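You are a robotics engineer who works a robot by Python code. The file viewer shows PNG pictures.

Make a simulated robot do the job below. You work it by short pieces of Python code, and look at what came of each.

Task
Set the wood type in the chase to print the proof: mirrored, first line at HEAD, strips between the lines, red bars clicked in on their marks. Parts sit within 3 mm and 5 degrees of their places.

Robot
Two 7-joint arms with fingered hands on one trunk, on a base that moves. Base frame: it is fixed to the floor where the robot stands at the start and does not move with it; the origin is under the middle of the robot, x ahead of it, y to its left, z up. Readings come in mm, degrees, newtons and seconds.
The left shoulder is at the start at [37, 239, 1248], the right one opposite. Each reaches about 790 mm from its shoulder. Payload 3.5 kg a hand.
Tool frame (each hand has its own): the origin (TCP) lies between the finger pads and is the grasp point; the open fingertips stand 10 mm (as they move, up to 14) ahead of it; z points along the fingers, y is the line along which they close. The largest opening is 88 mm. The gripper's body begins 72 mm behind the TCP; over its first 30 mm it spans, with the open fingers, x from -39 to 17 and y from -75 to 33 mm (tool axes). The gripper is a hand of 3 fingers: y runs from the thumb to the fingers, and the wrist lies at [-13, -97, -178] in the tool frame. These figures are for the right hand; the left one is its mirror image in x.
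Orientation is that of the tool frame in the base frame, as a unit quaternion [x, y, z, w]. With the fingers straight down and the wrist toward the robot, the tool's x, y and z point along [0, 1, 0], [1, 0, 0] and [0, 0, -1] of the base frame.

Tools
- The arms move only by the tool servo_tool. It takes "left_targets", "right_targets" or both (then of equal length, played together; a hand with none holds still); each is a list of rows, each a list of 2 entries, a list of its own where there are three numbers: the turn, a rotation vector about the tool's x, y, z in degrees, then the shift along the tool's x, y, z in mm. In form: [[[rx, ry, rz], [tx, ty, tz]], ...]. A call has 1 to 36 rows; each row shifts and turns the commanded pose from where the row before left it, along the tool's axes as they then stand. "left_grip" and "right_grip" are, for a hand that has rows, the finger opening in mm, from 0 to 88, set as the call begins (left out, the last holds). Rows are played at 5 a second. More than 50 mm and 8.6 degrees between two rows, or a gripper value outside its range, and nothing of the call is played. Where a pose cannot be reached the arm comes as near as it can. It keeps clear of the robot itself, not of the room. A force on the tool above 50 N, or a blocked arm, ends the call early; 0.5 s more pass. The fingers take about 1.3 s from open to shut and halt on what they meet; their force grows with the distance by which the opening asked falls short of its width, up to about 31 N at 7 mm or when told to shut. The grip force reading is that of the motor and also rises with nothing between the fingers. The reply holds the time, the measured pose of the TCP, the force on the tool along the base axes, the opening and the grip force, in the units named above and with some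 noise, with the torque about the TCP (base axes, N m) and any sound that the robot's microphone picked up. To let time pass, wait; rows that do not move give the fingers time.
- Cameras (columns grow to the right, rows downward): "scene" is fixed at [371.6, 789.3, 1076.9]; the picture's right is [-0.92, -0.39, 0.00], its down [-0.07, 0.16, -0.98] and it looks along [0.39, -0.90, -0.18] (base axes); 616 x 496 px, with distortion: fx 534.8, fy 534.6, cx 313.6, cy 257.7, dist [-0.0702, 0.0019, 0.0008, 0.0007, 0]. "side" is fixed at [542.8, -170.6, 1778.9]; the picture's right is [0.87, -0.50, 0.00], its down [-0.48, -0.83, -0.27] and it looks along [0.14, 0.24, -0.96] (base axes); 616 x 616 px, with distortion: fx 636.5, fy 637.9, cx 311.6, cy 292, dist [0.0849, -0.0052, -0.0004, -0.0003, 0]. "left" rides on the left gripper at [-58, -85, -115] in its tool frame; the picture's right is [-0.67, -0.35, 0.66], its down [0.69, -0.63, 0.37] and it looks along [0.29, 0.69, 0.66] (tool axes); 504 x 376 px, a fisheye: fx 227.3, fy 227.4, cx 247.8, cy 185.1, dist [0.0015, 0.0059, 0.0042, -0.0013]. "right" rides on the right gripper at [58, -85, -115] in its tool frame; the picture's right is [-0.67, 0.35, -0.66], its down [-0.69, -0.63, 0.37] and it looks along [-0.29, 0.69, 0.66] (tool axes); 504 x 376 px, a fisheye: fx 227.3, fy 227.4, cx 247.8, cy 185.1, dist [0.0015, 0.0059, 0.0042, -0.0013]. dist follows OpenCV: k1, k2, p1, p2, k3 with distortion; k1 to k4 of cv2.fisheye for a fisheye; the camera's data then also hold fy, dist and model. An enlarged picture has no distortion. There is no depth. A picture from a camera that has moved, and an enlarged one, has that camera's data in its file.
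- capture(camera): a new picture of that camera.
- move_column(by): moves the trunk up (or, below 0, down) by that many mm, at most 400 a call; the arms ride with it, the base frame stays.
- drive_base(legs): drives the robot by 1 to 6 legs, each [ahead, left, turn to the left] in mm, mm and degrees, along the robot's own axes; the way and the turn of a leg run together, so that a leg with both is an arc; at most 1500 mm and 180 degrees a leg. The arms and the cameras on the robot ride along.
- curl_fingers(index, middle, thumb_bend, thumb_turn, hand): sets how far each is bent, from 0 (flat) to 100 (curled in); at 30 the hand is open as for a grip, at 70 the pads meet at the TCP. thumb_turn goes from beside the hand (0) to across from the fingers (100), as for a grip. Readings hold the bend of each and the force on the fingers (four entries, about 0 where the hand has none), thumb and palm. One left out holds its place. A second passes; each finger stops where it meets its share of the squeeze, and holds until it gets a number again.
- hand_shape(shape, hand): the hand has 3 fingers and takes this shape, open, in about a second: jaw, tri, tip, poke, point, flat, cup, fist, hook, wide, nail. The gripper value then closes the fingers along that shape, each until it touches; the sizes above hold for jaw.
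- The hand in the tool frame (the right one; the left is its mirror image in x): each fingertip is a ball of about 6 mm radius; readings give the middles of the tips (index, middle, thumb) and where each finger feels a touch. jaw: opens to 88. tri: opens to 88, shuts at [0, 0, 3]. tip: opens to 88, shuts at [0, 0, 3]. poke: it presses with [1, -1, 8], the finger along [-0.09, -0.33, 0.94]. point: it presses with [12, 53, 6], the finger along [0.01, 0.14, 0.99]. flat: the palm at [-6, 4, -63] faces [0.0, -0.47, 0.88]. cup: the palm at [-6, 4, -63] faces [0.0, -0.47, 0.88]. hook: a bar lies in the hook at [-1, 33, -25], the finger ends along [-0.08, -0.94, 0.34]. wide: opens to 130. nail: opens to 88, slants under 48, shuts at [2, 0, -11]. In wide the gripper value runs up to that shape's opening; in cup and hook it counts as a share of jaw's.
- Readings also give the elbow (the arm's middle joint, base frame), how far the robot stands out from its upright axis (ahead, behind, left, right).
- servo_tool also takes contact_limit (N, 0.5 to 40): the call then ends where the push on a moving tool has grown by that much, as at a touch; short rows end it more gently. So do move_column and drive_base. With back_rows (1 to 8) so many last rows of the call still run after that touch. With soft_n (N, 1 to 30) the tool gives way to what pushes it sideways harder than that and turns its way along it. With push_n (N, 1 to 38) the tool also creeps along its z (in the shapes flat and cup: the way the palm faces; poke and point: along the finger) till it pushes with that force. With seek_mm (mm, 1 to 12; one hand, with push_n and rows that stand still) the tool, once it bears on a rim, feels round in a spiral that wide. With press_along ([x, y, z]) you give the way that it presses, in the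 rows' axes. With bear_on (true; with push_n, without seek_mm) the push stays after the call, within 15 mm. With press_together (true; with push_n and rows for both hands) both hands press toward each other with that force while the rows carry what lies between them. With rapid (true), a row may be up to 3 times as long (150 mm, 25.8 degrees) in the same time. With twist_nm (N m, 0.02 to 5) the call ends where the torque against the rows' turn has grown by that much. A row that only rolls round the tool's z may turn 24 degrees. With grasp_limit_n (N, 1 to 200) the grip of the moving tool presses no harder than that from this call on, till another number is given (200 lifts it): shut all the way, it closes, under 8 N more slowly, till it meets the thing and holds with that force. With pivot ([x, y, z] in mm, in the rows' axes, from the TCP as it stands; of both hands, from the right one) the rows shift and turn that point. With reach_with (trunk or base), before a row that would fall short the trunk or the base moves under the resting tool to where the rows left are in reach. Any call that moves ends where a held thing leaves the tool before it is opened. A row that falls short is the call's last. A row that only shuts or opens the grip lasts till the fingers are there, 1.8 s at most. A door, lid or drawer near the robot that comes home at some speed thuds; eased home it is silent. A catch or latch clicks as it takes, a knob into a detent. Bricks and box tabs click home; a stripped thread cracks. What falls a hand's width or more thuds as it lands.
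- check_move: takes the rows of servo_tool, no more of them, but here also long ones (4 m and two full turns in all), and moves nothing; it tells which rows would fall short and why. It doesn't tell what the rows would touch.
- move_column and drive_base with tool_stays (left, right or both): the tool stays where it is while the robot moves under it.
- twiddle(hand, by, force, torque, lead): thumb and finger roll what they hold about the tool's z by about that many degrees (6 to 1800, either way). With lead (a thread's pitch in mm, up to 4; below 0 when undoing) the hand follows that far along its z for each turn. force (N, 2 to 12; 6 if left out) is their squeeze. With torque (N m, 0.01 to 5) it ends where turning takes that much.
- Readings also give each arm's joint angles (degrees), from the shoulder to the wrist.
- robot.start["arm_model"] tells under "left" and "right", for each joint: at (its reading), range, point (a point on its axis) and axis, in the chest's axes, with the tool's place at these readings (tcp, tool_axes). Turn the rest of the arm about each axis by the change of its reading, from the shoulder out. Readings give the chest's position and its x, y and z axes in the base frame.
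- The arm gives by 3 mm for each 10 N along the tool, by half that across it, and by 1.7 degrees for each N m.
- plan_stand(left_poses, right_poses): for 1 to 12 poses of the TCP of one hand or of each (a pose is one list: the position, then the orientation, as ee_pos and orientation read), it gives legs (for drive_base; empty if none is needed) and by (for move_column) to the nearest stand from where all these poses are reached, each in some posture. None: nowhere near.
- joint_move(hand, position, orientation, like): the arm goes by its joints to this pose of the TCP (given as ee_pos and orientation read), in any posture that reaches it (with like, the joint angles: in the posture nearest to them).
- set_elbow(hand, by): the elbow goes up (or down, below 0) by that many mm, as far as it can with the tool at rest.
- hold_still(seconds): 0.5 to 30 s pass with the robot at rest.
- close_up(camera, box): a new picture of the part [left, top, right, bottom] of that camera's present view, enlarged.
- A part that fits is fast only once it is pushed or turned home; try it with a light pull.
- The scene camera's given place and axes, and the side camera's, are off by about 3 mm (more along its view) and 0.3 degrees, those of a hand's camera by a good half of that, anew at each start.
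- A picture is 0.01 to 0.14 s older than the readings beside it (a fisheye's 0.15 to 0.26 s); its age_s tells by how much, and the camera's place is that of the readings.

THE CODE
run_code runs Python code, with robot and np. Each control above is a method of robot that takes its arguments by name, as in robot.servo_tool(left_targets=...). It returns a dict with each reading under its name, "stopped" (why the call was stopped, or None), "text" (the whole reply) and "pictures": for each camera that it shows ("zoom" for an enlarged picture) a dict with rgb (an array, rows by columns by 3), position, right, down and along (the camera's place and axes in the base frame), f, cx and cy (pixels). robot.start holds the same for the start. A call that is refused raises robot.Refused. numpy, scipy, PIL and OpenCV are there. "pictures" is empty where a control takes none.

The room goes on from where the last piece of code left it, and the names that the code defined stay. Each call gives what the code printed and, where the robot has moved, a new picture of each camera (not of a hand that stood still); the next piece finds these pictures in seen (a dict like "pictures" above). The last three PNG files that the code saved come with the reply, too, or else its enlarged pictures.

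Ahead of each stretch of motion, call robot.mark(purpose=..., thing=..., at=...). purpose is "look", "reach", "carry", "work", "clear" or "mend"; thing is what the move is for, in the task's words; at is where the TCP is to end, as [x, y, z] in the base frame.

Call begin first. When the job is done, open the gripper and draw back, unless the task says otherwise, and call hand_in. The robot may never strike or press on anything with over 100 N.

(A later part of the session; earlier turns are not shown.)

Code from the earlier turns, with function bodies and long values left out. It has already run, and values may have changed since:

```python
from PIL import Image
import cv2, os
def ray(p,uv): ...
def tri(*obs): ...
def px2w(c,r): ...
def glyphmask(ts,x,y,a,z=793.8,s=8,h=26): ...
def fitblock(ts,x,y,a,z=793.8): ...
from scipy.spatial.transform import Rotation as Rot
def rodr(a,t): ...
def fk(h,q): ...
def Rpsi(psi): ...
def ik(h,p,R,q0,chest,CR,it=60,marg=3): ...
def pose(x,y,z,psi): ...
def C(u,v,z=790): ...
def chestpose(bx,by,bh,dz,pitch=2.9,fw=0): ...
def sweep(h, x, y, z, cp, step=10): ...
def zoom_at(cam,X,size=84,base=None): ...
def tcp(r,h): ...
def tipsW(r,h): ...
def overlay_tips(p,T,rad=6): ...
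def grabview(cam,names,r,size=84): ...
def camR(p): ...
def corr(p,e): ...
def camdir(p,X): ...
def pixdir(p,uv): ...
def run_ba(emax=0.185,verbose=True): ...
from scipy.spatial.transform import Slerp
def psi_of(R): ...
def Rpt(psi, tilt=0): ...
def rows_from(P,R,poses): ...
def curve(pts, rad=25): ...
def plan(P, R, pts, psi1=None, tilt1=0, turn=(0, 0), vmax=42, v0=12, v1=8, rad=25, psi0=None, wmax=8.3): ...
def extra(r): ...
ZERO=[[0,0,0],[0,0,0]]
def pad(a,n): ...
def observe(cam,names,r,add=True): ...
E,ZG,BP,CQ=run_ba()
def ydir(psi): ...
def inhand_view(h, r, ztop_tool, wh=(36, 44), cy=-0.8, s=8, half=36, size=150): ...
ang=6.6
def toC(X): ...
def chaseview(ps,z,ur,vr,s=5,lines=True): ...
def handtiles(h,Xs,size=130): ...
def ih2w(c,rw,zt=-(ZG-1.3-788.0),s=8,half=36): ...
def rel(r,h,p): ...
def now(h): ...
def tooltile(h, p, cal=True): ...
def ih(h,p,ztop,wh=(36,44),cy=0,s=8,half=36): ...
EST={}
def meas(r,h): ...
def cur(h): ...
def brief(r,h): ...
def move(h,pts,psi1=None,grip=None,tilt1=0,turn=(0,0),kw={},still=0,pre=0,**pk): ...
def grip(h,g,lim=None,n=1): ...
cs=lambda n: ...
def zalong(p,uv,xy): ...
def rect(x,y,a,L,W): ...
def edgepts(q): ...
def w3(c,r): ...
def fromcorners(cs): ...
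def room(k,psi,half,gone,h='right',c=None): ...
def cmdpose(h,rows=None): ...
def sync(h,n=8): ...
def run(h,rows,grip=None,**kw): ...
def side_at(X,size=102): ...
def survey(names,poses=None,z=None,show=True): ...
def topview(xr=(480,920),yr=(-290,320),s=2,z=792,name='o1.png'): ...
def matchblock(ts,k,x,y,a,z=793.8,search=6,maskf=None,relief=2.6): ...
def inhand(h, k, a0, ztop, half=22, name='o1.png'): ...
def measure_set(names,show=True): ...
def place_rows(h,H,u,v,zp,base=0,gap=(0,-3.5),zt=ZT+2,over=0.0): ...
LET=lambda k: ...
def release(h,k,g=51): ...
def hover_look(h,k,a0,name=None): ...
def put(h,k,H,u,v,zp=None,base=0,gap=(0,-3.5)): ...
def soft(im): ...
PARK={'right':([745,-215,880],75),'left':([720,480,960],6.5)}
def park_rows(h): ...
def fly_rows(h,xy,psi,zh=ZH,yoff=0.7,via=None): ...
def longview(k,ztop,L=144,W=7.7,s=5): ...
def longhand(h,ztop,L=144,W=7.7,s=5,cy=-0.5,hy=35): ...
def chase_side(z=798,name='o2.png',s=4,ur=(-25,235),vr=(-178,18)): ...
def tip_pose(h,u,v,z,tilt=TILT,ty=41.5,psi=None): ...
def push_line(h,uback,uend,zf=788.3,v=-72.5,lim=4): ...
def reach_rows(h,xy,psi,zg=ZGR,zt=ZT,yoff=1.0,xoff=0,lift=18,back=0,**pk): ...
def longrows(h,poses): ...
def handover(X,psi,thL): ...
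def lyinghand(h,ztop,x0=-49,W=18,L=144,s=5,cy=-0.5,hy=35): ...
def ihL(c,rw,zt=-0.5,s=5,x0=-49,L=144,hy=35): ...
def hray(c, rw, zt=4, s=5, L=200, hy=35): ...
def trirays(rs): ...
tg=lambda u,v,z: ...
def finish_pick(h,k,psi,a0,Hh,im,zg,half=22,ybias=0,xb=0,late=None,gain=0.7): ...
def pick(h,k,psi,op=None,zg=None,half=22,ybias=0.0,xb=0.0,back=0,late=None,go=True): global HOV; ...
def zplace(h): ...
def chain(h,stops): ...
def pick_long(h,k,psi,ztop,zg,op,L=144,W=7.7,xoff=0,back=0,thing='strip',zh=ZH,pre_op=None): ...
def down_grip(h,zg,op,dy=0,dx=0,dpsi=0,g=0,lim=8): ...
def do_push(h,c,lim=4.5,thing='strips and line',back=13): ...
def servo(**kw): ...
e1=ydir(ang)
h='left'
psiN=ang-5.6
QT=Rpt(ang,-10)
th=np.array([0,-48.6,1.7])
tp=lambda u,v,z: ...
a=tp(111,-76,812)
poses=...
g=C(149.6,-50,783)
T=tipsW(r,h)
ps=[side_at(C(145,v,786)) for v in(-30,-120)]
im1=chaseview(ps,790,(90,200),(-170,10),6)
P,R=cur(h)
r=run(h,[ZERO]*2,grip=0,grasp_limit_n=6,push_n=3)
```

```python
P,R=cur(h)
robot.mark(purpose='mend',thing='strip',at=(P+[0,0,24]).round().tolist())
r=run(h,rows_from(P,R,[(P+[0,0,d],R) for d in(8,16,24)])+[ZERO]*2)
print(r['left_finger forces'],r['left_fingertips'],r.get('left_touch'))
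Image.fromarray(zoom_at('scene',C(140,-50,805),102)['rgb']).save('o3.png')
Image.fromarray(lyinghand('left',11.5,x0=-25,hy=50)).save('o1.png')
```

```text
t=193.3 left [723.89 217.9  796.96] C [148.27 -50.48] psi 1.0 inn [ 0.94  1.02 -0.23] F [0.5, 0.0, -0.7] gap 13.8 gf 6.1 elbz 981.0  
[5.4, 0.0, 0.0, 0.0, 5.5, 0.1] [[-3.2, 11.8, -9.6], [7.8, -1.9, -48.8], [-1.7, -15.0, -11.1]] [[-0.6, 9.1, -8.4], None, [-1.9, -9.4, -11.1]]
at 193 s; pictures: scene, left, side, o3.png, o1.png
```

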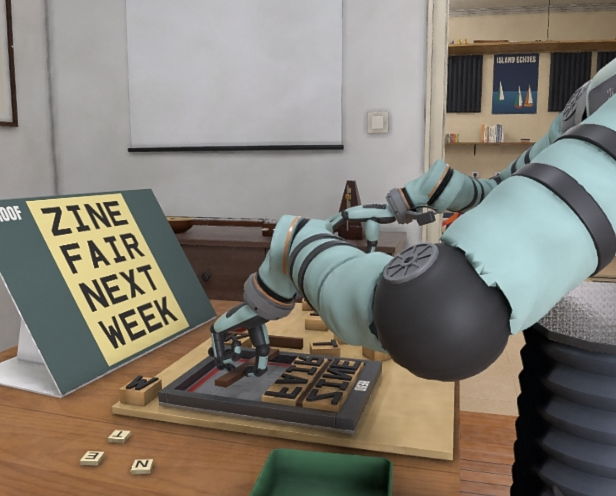

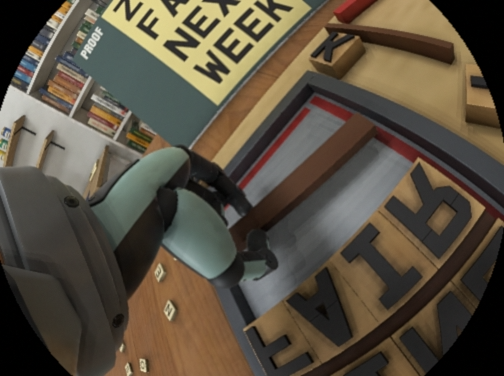

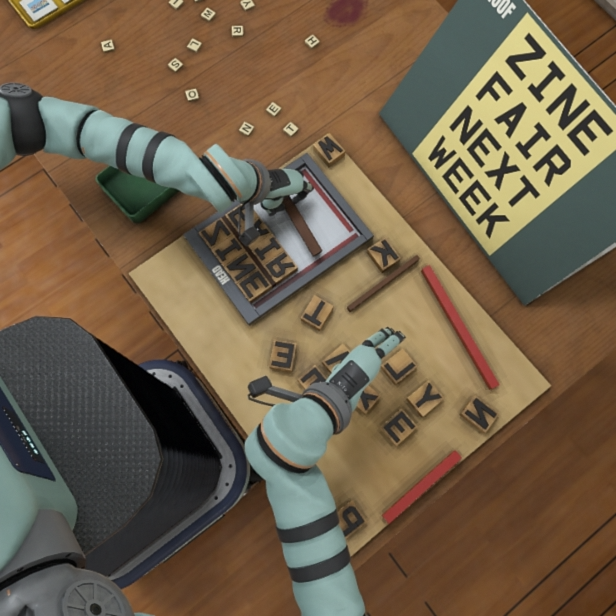

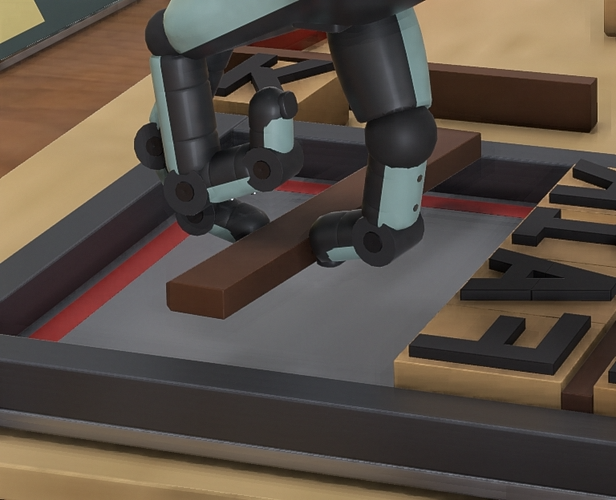

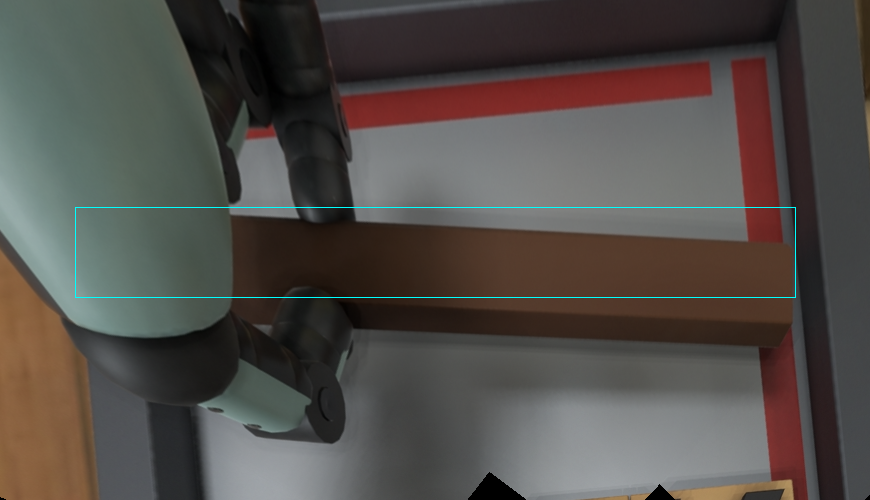

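```python
psiH=12;thL=55;XH=np.array([675,160,880.])
QL=Rpt(psiH,thL);QR=Rpt(psiH,thL-90)
sp=XH+QL@np.array([-54,-2,-6]);pR=sp-4.8*QR[:,2];pre=pR-34*QR[:,2]
P,R=cur('left');rl=rows_from(P,R,plan(P,R,[[P[0],P[1],835],XH],psiH,thL,turn=(20,0),v0=5,vmax=22,wmax=6))
P,R=cur('right');rr=rows_from(P,R,plan(P,R,[pre],psiH,thL-90,turn=(0,25),vmax=28))
rr=[ZERO]*max(0,len(rl)+1-len(rr))+rr;n=len(rr)+2;rr=pad(rr,n);rl=pad(rl,n)
t=robot.check_move(left_targets=rl,right_targets=rr)['text'];print(n,t);assert t.startswith('every')
robot.mark(purpose='mend',thing='strip',at=XH.tolist())
r=servo(left_targets=rl,right_targets=rr,right_grip=32);brief(r,'left');brief(r,'right');print(r['right_elbow'],r['left_finger forces'])
pa=corr(zoom_at('scene',sp+[0,25,0],110),E['scene']);pb=corr(zoom_at('side',sp+[0,25,0],130),E['side'])
Image.fromarray(cv2.resize(pa['rgb'],None,fx=2,fy=2,interpolation=cv2.INTER_CUBIC)).save('o1.png')
Image.fromarray(cv2.resize(pb['rgb'],None,fx=2,fy=2,interpolation=cv2.INTER_CUBIC)).save('o2.png')
Image.fromarray(longhand('right',-30,L=200)).save('o3.png')
```

```text
14 every row is in reach
left fingertips at the last pose, as now bent (base frame): [[690.0, 160.0, 876.0], [711.0, 176.0, 910.0], [677.0, 158.0, 899.0]]
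right fingertips at the last pose, as now bent (base frame): [[702.0, 116.0, 941.0], [705.0, 103.0, 941.0], [635.0, 97.0, 893.0]]
t=196.4 left [675. 160. 880.] C [  93.05 -102.37] psi 12.0 inn [1.11 1.22 0.74] F [-1.0, -0.4, 0.5] gap 13.5 gf 6.4 elbz 1065.5  
t=196.4 right [668.15 103.34 916.86] C [  79.73 -157.87] psi 12.0 inn [-1.09  2.    3.03] F [-0.3, 0.1, 0.7] gap 31.5 gf 0.0 elbz 919.9  
[478.0, -218.8, 919.9] [4.6, 0.0, 0.0, 0.0, 4.4, 0.0]
at 196 s; pictures: scene, right, left, side, o1.png, o2.png, o3.png
```

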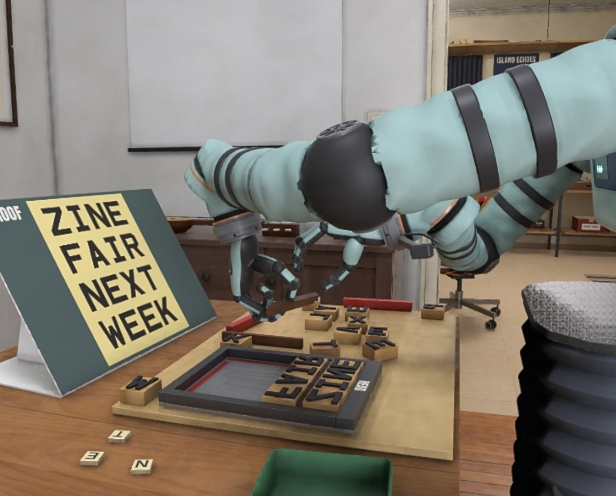

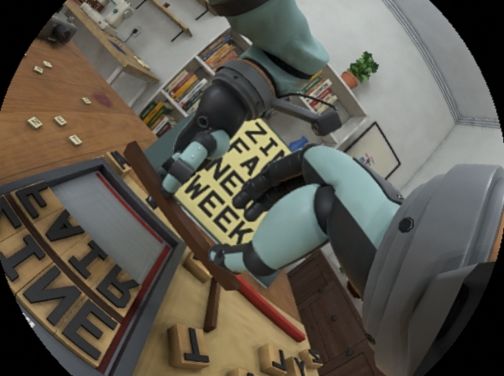

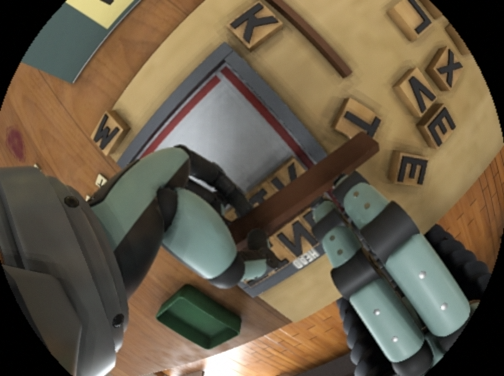

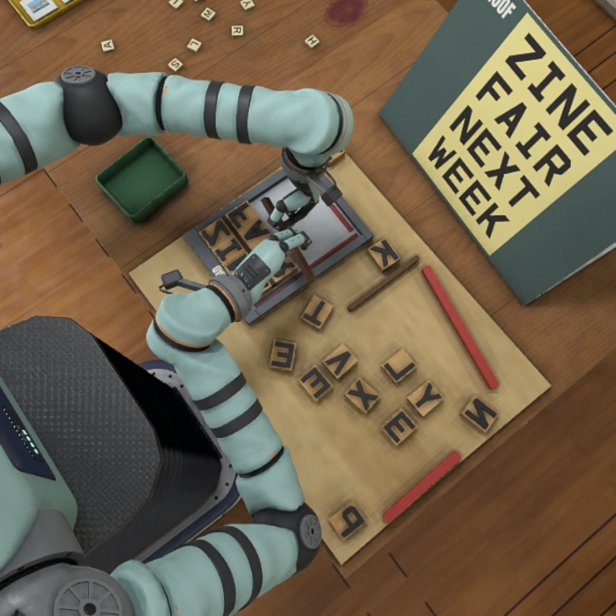

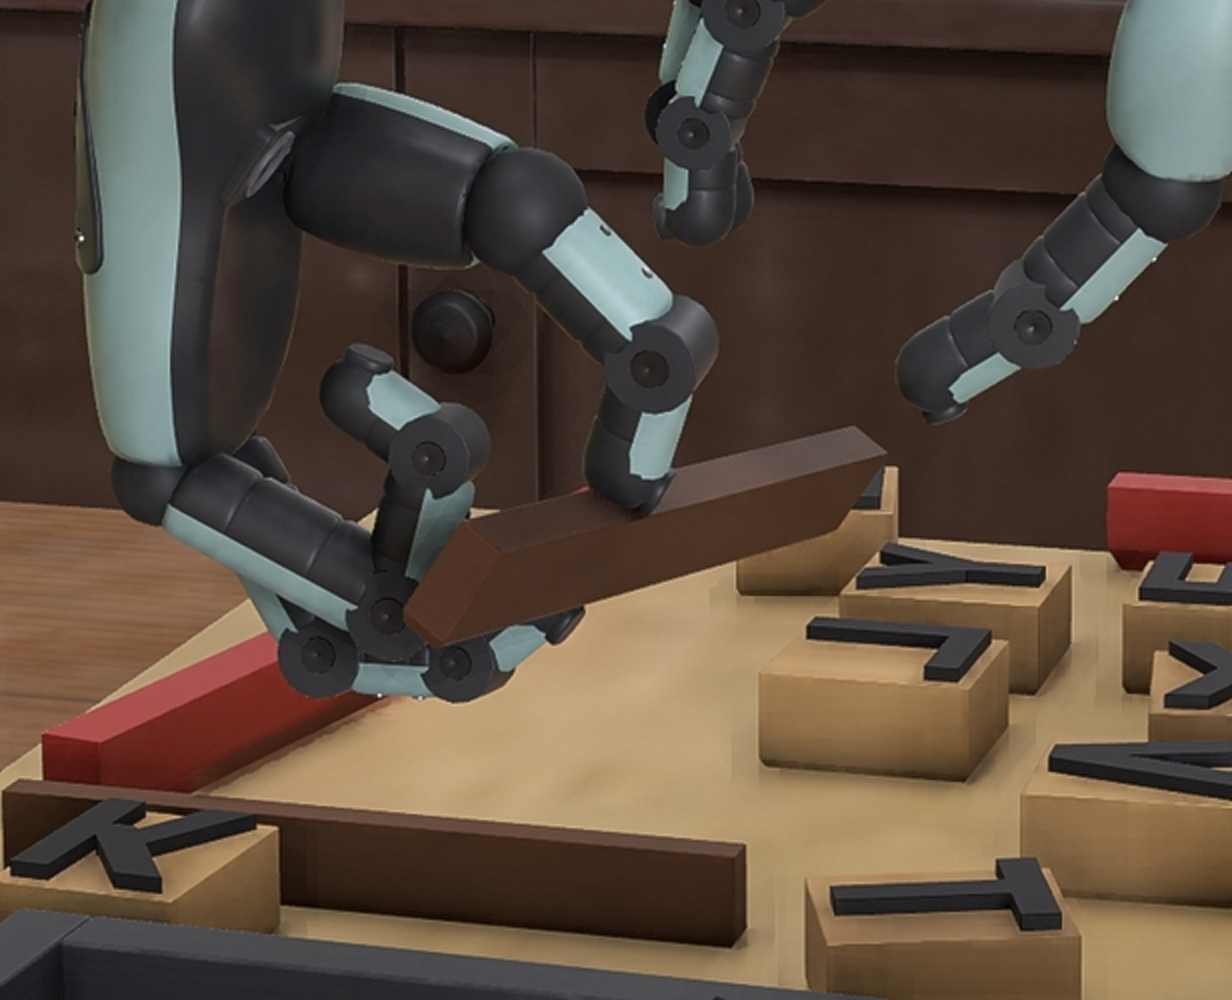

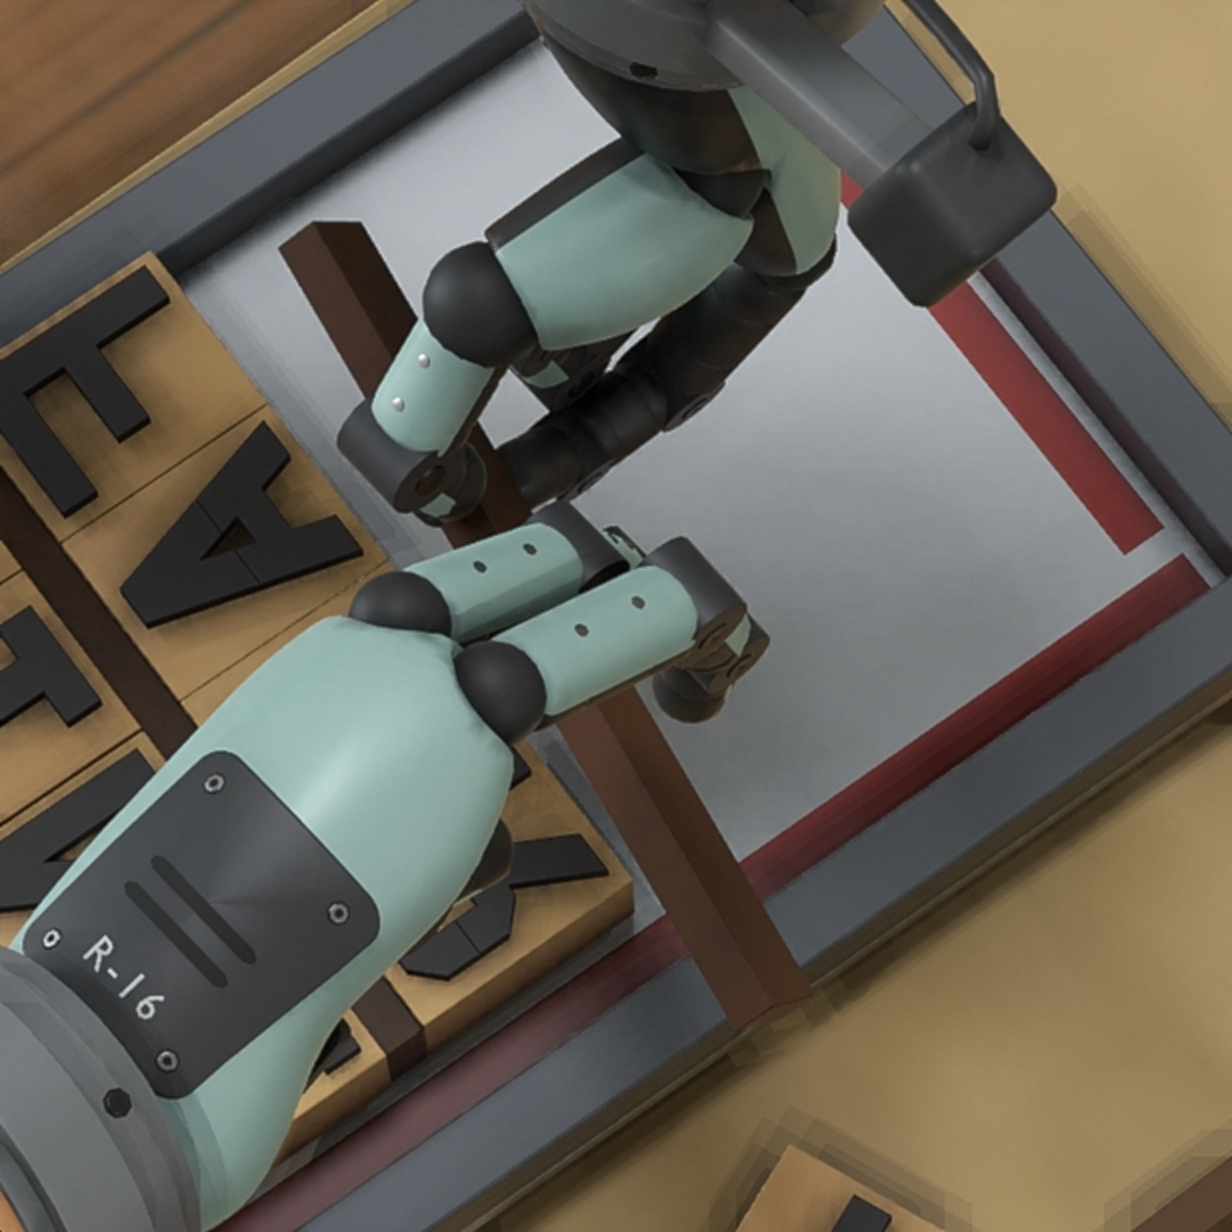

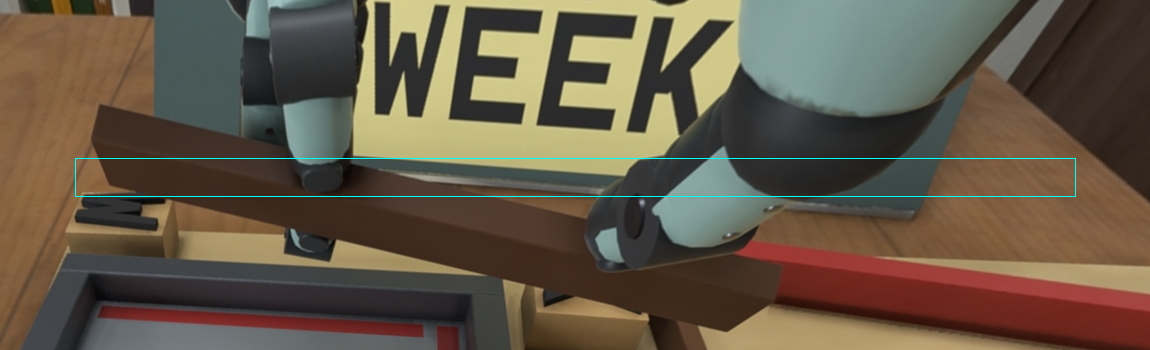

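```python
hh=lambda uv:((uv[0]-0.5)/2,(uv[1]-0.5)/2)
cR=[tri((pa,hh((853,427))),(pb,hh((771,1006)))),tri((pa,hh((886,453))),(pb,hh((737,1030))))]
cL=[tri((pa,hh((470,520))),(pb,hh((313,222)))),tri((pa,hh((499,552))),(pb,hh((279,246))))]
print(cR,cL)
tR=(cR[0][0]+cR[1][0])/2;tL=(cL[0][0]+cL[1][0])/2
xs=(tL-tR);print(np.linalg.norm(xs));xs/=np.linalg.norm(xs)
ys=(cR[0][0]-cR[1][0]+cL[0][0]-cL[1][0]);ys-=xs*(ys@xs);ys/=np.linalg.norm(ys)
zs=np.cross(xs,ys);Qs=np.stack([xs,ys,zs],1)
PRm,RRm=cur('right');rv=np.degrees(Rot.from_matrix(RRm.T@Qs).as_rotvec());print('rel',rv)
for nm,X,px in(('L foot',cL[0][0],(100,105)),('L head',cL[1][0],(92,140)),('R foot',cR[0][0],(781,266)),('R head',cR[1][0],(774,301))):
    t=RRm.T@(X-PRm);f=(115+30)/(115+t[2]);x=58+(t[0]-58)*f;y=-85+(t[1]+85)*f
    print(nm,'seen minus expected, mm (x,y):',np.array([(115-px[0]/5)-x,(35-px[1]/5)-y]))
QG=Qs@Rot.from_euler('z',-3,degrees=True).as_matrix()
pG=(tL+tR)/2-27*xs+4.0*zs+0.5*ys
print(psi_of(QG),RRm.T@(pG-PRm))
```

```text
[(array([679.38,  63.97, 882.04]), [0.34, 0.34]), (array([673.39,  64.19, 878.23]), [0.28, 0.28])] [(array([677.55, 206.36, 900.94]), [0.35, 0.35]), (array([672.  , 207.37, 897.02]), [0.17, 0.17])]
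144.0344353995934
rel [ 0.   -0.28 13.59]
L foot seen minus expected, mm (x,y): [-3.65 -1.53]
L head seen minus expected, mm (x,y): [-4.12 -1.9 ]
R foot seen minus expected, mm (x,y): [-0.44 -0.47]
R head seen minus expected, mm (x,y): [-0.36 -0.61]
-0.8565977570056703 [  3.51 -10.09  34.24]
at 196 s; pictures: none, as the robot has not moved
```

```python
pG2=pG-0.6*EST['right']['inn']
sl=Slerp([0,1],Rot.from_matrix([RRm,QG]));poses=[]
d=pG2-PRm;dz=(d@QG[:,2])*QG[:,2];dl=d-dz
for f,gq in((0.12,0.35),(0.35,0.75),(0.62,1),(0.87,1),(1,1)):poses.append((PRm+f*dz+gq*dl,sl(gq).as_matrix()))
rows=rows_from(PRm,RRm,poses);t=robot.check_move(right_targets=rows)['text'];assert t.startswith('every'),t
robot.mark(purpose='mend',thing='strip',at=pG.round().tolist())
r=run('right',rows+[ZERO]);print(r['left_ft_force'],r['right_elbow'])
r=grip('right',0,8);print(r['right_fingertips'],r.get('right_touch'),r['left_ft_force'],r['left_finger forces'])
Image.fromarray(np.hstack([zoom_at('scene',sp,130)['rgb'],zoom_at('side',sp,150)['rgb'][58:558]])).save('o2.png')
Image.fromarray(longhand('right',4,L=200)).save('o3.png')
```

```text
t=197.6 right [679.2  107.93 881.21] C [  91.23 -154.58] psi -0.9 inn [0.1  0.32 2.3 ] F [-0.5, -0.5, 0.2] gap 31.5 gf 0.0 elbz 904.5  
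[0.6, 0.8, -0.4] [458.1, -200.9, 904.5]
t=199.3 right [679.2  107.93 881.21] C [  91.23 -154.58] psi -0.9 inn [-0.04  0.21  2.58] F [0.2, 0.3, 0.2] gap 4.9 gf 7.7 elbz 908.9  
   fingers [1.5, 0.1, 0.1, 0.0, 1.4, 0.1]
[[4.6, 7.6, 3.8], [-9.1, 5.6, 2.8], [0.5, -11.7, 1.9]] [[5.1, 2.0, 3.7], None, [0.2, -6.9, 3.0]] [-1.0, -0.4, -0.5] [4.7, 0.0, 0.1, 0.0, 4.5, 0.0]
at 199 s; pictures: scene, right, side, o2.png, o3.png
```

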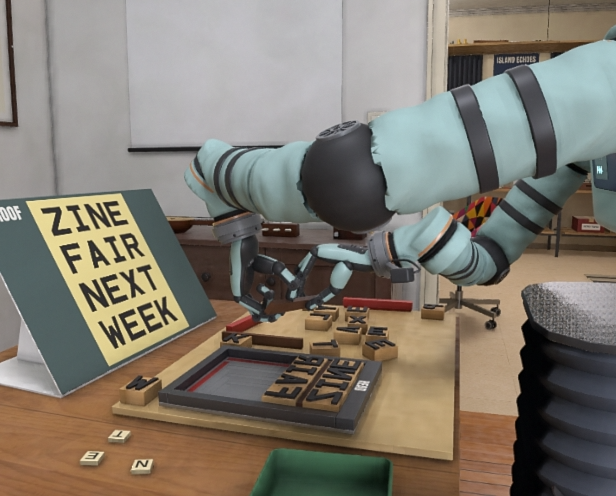

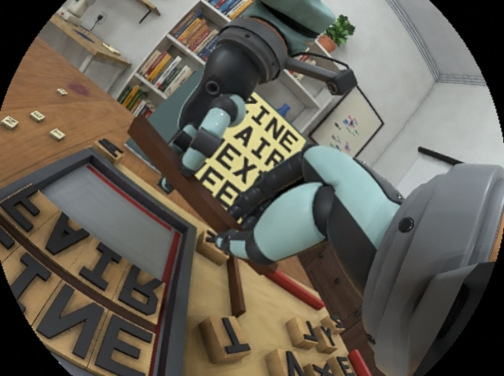

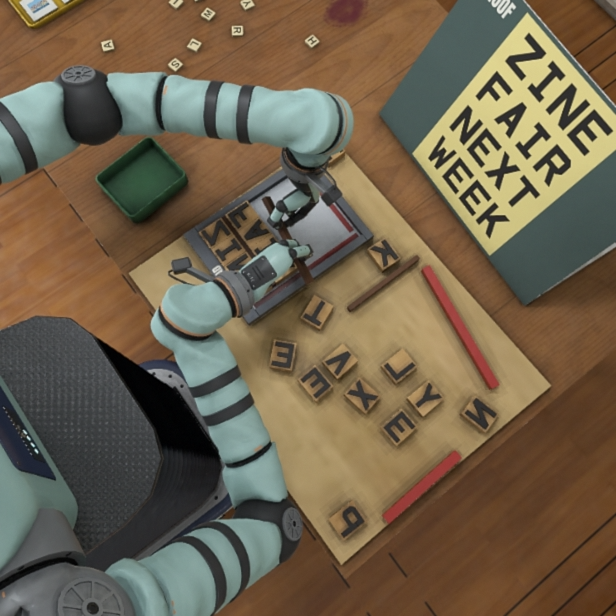

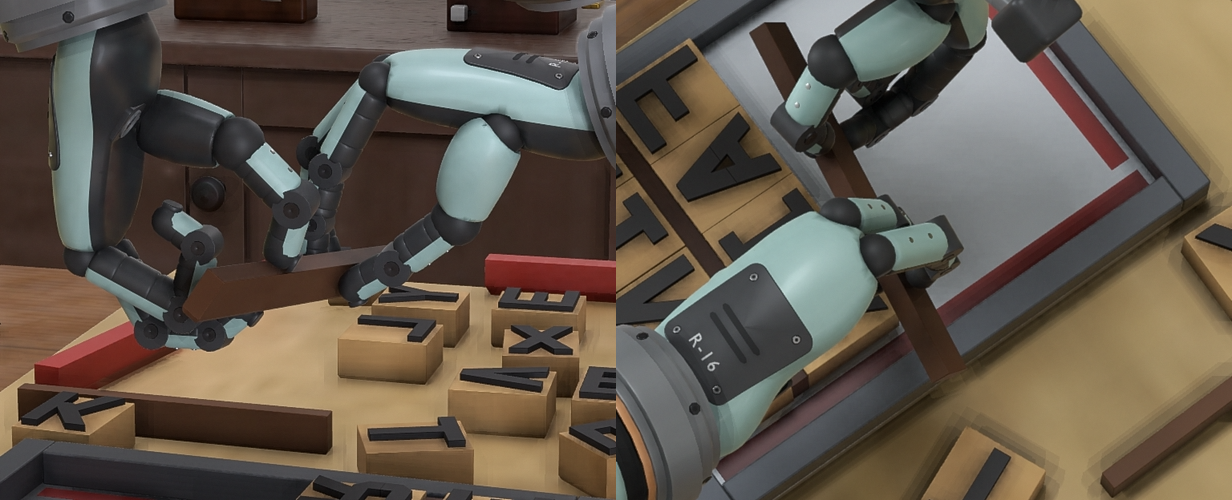

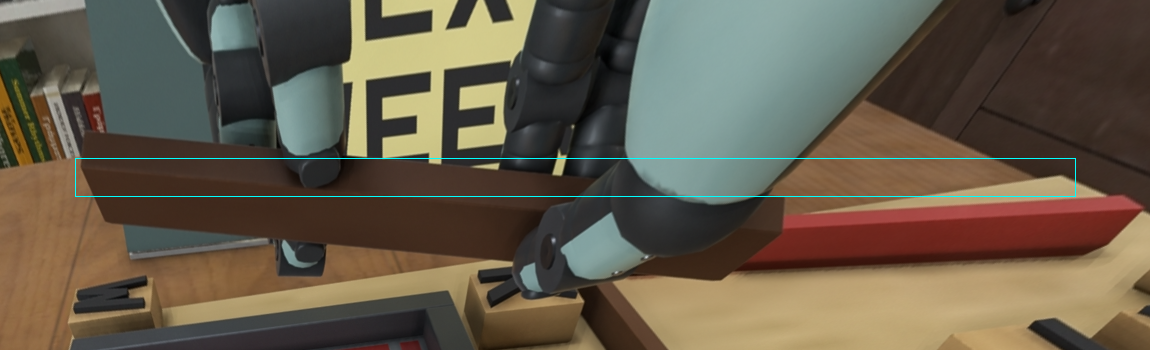

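```python
r=grip('right',0,10,n=2);print(r['right_fingertips'],r.get('right_touch'),r['left_finger forces'])
Image.fromarray(longhand('right',4,L=200)).save('o3.png')
```

```text
t=199.9 right [679.2  107.93 881.21] C [  91.23 -154.58] psi -0.9 inn [-0.09  0.2   2.43] F [-0.4, -0.4, 0.0] gap 3.7 gf 9.5 elbz 908.9  
   fingers [4.9, 4.5, 0.0, 0.0, 9.7, 0.1]
[[5.6, 7.3, 2.6], [-9.1, 5.6, 2.8], [-0.2, -8.4, 2.6]] [[5.5, 2.7, 3.6], [-8.6, 1.5, 2.3], [-0.1, -4.4, 2.4]] [4.6, 0.0, 0.0, 0.0, 4.7, 0.0]
at 200 s; pictures: scene, side, o3.png
```

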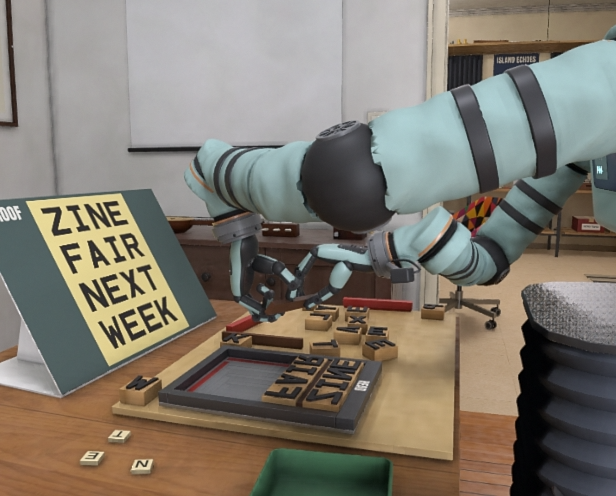

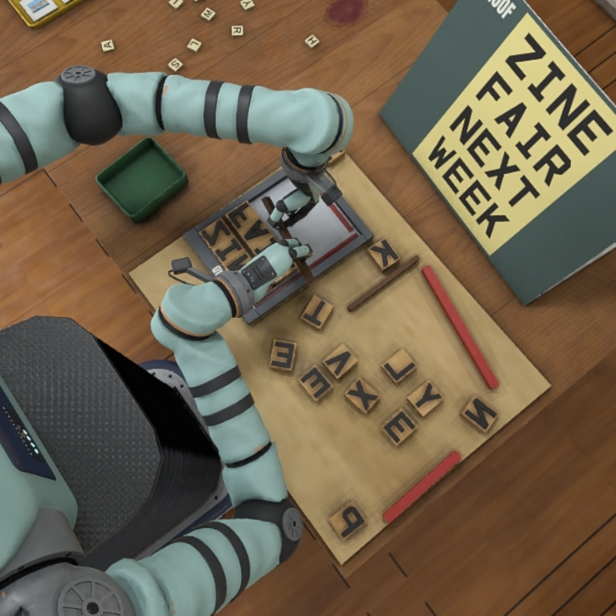

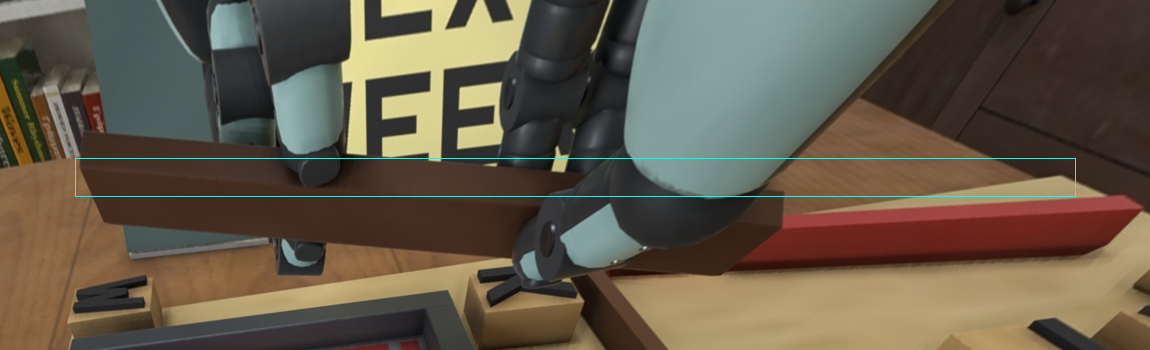

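```python
r=grip('left',42)
P,R=cur('left');p1=P-34*R[:,2]+12*R[:,0];PARK['left']=([720,480,1000],6.5)
rl=rows_from(P,R,plan(P,R,[p1,p1+[0,90,30],PARK['left'][0]],6.5,0,turn=(50,0),v0=8))
P,R=cur('right');tg=C(124,-102,828)
rr=[ZERO]*4+rows_from(P,R,plan(P,R,[tg+[3,-8,30],tg],ang+4.5,0,turn=(0,12),vmax=22,v0=6,wmax=6,v1=5))+[ZERO]*2
n=max(len(rr),len(rl));rr=pad(rr,n);rl=pad(rl,n)
t=robot.check_move(left_targets=rl,right_targets=rr)['text'];print(n,t);assert t.startswith('every')
robot.mark(purpose='mend',thing='strip',at=C(124,-100,793).round().tolist())
r=servo(left_targets=rl,right_targets=rr);brief(r,'left');brief(r,'right');print(r['right_finger forces'],r['right_elbow'])
Image.fromarray(longhand('right',4,L=200)).save('o3.png')
pa=corr(zoom_at('scene',tg+[0,25,0],120),E['scene']);pb=corr(zoom_at('side',tg+[0,25,0],120),E['side'])
Image.fromarray(pa['rgb']).save('o1.png');Image.fromarray(pb['rgb']).save('o2.png')
```

```text
t=201.6 left [675. 160. 880.] C [  93.05 -102.37] psi 12.0 inn [1.17 1.4  0.63] F [0.1, -0.6, 0.6] gap 42.8 gf 0.1 elbz 1063.0  
   fingers [0.0, 0.0, 0.0, 0.1, 0.0, 0.1]
14 every row is in reach
left fingertips at the last pose, as now bent (base frame): [[747.0, 483.0, 1010.0], [716.0, 488.0, 1040.0], [692.0, 477.0, 1012.0]]
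right fingertips at the last pose, as now bent (base frame): [[711.0, 171.0, 827.0], [713.0, 157.0, 827.0], [696.0, 164.0, 828.0]]
t=205.2 left [ 720.  480. 1000.] C [174.53 210.33] psi 6.5 inn [ 0.77 -1.07 -1.  ] F [-0.2, 0.6, 0.2] gap 42.6 gf 0.1 elbz 1067.0  
t=205.2 right [705.7  163.93 828.  ] C [ 124. -102.] psi 11.1 inn [-0.83  0.83  3.2 ] F [-0.2, 0.0, -0.1] gap 4.4 gf 9.6 elbz 943.2  
[5.4, 4.6, 0.1, 0.1, 10.0, 0.1] [496.1, -127.2, 943.2]
at 205 s; pictures: scene, right, left, side, o3.png, o1.png, o2.png
```

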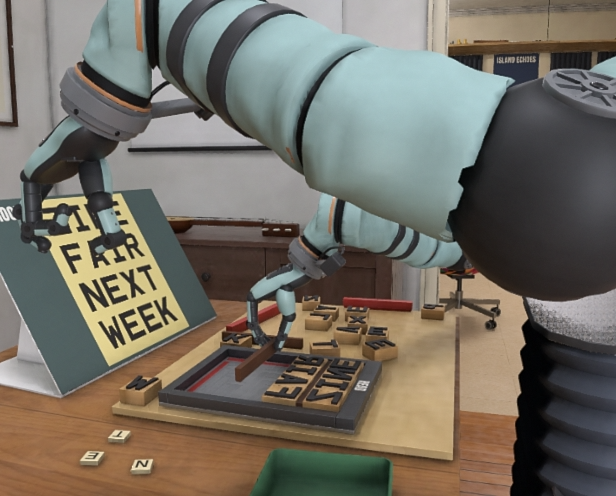

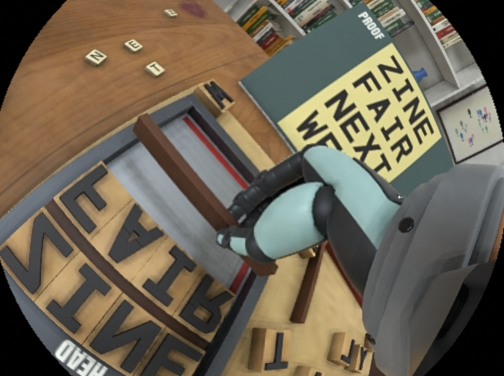

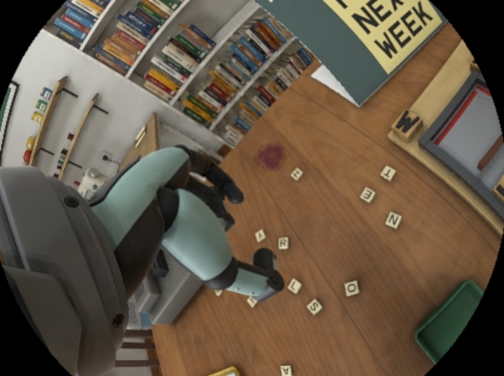

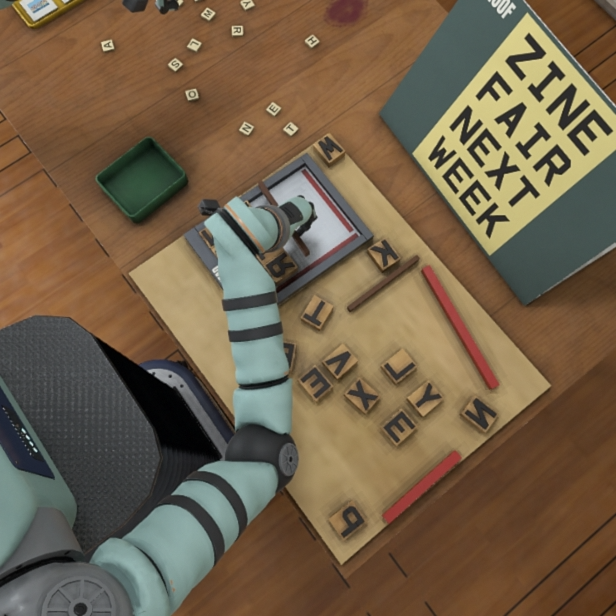

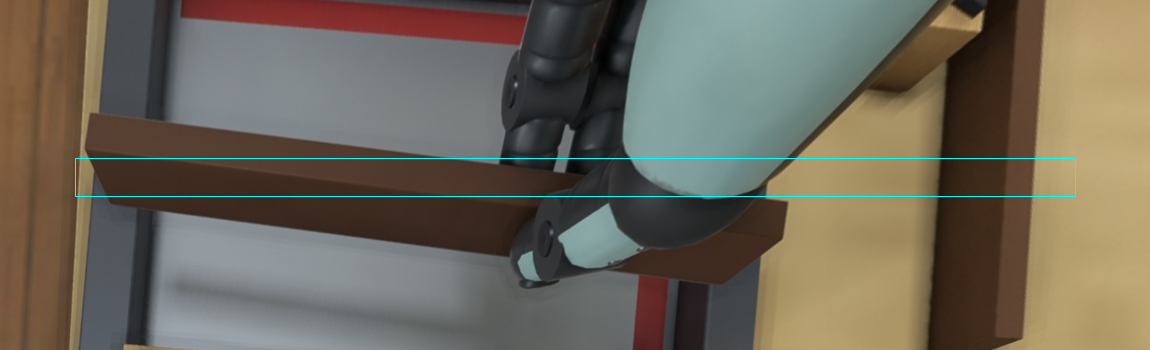

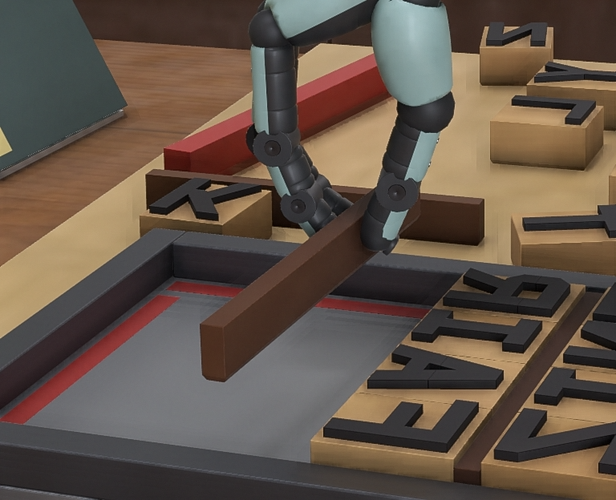

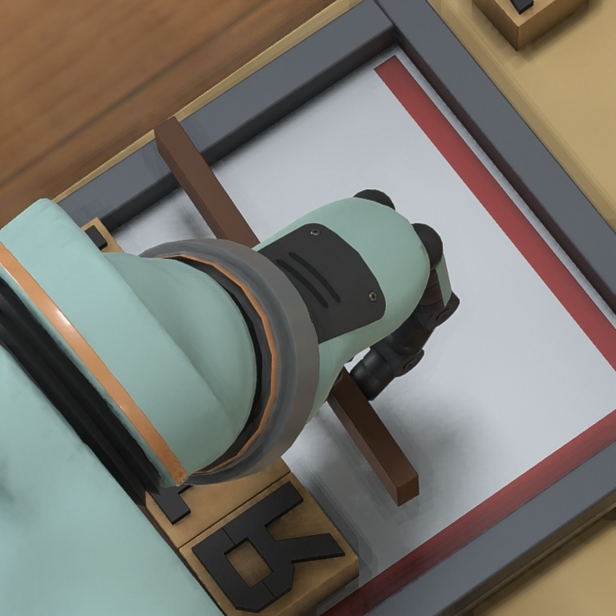

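```python
import inspect
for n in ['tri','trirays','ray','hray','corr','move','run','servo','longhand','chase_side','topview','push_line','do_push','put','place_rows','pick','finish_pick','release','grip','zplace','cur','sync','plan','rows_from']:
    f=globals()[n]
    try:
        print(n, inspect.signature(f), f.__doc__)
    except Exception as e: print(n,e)
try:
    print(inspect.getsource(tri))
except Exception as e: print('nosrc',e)
print(cur('right')[0], EST['right']['Pm'])
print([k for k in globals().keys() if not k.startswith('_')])
```

```text
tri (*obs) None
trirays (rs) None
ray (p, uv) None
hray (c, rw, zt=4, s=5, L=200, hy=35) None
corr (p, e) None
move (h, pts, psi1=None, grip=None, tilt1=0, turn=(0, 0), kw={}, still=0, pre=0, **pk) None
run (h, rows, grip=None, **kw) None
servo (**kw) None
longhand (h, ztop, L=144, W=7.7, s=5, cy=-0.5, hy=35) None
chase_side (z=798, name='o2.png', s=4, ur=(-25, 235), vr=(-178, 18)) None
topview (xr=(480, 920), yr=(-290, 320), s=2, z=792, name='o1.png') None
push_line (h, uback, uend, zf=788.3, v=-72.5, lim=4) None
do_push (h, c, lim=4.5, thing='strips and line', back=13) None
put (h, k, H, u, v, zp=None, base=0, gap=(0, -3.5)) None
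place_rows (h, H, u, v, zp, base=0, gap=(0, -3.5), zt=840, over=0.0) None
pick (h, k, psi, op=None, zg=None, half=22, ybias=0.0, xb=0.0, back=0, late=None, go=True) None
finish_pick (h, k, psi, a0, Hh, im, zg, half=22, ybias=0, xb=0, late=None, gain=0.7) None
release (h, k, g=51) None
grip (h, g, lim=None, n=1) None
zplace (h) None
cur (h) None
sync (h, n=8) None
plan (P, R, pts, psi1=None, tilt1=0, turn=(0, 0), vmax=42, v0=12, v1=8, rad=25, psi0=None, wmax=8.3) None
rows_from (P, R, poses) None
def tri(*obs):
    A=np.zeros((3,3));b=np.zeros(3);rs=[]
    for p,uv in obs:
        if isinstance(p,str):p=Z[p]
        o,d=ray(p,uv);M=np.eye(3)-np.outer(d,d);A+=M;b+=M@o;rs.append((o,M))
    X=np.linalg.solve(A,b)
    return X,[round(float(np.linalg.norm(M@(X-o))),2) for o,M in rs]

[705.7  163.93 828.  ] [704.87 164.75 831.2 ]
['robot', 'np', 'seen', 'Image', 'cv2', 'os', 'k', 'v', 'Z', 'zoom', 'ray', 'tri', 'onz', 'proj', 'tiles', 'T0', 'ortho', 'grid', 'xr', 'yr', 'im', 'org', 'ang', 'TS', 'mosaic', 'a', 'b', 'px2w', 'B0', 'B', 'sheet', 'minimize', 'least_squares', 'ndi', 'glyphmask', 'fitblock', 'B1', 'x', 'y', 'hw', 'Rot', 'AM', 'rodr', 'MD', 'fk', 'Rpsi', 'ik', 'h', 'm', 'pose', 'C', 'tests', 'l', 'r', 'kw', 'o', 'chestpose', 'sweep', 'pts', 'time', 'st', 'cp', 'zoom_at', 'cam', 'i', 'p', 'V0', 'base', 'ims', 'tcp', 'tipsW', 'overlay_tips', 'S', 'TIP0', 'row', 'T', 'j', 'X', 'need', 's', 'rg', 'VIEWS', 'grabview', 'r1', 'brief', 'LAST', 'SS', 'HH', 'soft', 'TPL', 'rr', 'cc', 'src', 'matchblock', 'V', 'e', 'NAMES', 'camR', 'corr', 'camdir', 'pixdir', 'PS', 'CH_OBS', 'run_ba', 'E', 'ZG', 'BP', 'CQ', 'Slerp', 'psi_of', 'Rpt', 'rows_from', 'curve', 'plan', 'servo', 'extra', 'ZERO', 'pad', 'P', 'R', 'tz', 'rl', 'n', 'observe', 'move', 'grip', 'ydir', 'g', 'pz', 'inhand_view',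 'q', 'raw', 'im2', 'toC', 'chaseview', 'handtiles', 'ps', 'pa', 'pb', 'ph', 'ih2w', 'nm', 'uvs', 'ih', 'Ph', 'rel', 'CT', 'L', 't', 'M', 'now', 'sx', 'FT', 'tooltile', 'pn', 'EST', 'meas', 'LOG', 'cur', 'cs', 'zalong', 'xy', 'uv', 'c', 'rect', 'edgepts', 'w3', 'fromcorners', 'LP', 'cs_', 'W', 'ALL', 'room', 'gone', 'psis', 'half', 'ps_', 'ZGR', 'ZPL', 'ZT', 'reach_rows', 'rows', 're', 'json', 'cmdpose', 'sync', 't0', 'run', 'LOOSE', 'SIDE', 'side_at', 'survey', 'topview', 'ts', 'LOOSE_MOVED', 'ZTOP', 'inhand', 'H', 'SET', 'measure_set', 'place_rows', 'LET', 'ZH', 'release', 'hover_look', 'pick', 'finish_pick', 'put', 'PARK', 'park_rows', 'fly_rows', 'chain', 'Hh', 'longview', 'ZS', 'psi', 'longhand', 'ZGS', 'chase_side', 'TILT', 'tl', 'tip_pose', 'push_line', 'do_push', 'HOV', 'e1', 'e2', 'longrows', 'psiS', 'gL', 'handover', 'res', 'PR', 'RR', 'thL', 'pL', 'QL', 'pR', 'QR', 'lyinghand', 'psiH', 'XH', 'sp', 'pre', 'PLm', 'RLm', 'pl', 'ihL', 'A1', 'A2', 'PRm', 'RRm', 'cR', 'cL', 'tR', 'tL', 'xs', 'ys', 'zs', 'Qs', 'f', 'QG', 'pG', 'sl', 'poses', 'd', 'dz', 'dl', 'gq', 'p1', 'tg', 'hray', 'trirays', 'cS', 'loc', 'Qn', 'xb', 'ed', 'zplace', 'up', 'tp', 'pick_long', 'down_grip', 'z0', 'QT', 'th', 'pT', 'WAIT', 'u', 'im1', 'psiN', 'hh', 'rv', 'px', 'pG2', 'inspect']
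at 205 s; pictures: none, as the robot has not moved
```

```python
PRm,RRm=cur('right')
obs={'Lf':[ray(pa,(200,323)),ray(pb,(174,116)),hray(90,113)],'Lh':[ray(pa,(220,327)),ray(pb,(154,130)),hray(85,150)],'Rf':[ray(pb,(418,475)),hray(787,202)],'Rh':[ray(pb,(398,489)),hray(783,239)]}
for k_,o_ in obs.items():
    X_,e_=trirays(o_);print(k_,toC(X_).round(1),X_[2].round(1),e_)
    if len(o_)==3:
        X_,e_=trirays(o_[:2]);print('   fixed cams',toC(X_).round(1),X_[2].round(1),e_)
Image.fromarray(longhand('right',4,L=200)).save('o1.png')
Image.fromarray(np.hstack([pa['rgb'],pb['rgb'][:pa['rgb'].shape[0]]])).save('o2.png')
chase_side(798,'o3.png')
```

```text
Lf [130.2  -2.5] 830.4 [0.29, 1.01, 1.05]
   fixed cams [129.9  -1.6] 830.6 [0.15, 0.15]
Lh [123.   -2.1] 829.9 [0.89, 1.1, 0.89]
   fixed cams [122.8  -1.3] 830.1 [0.79, 0.79]
Rf [ 120.8 -144.4] 832.5 [0.73, 0.73]
Rh [ 113.4 -144.4] 832.3 [0.87, 0.87]
at 205 s; pictures: o1.png, o2.png, o3.png
```

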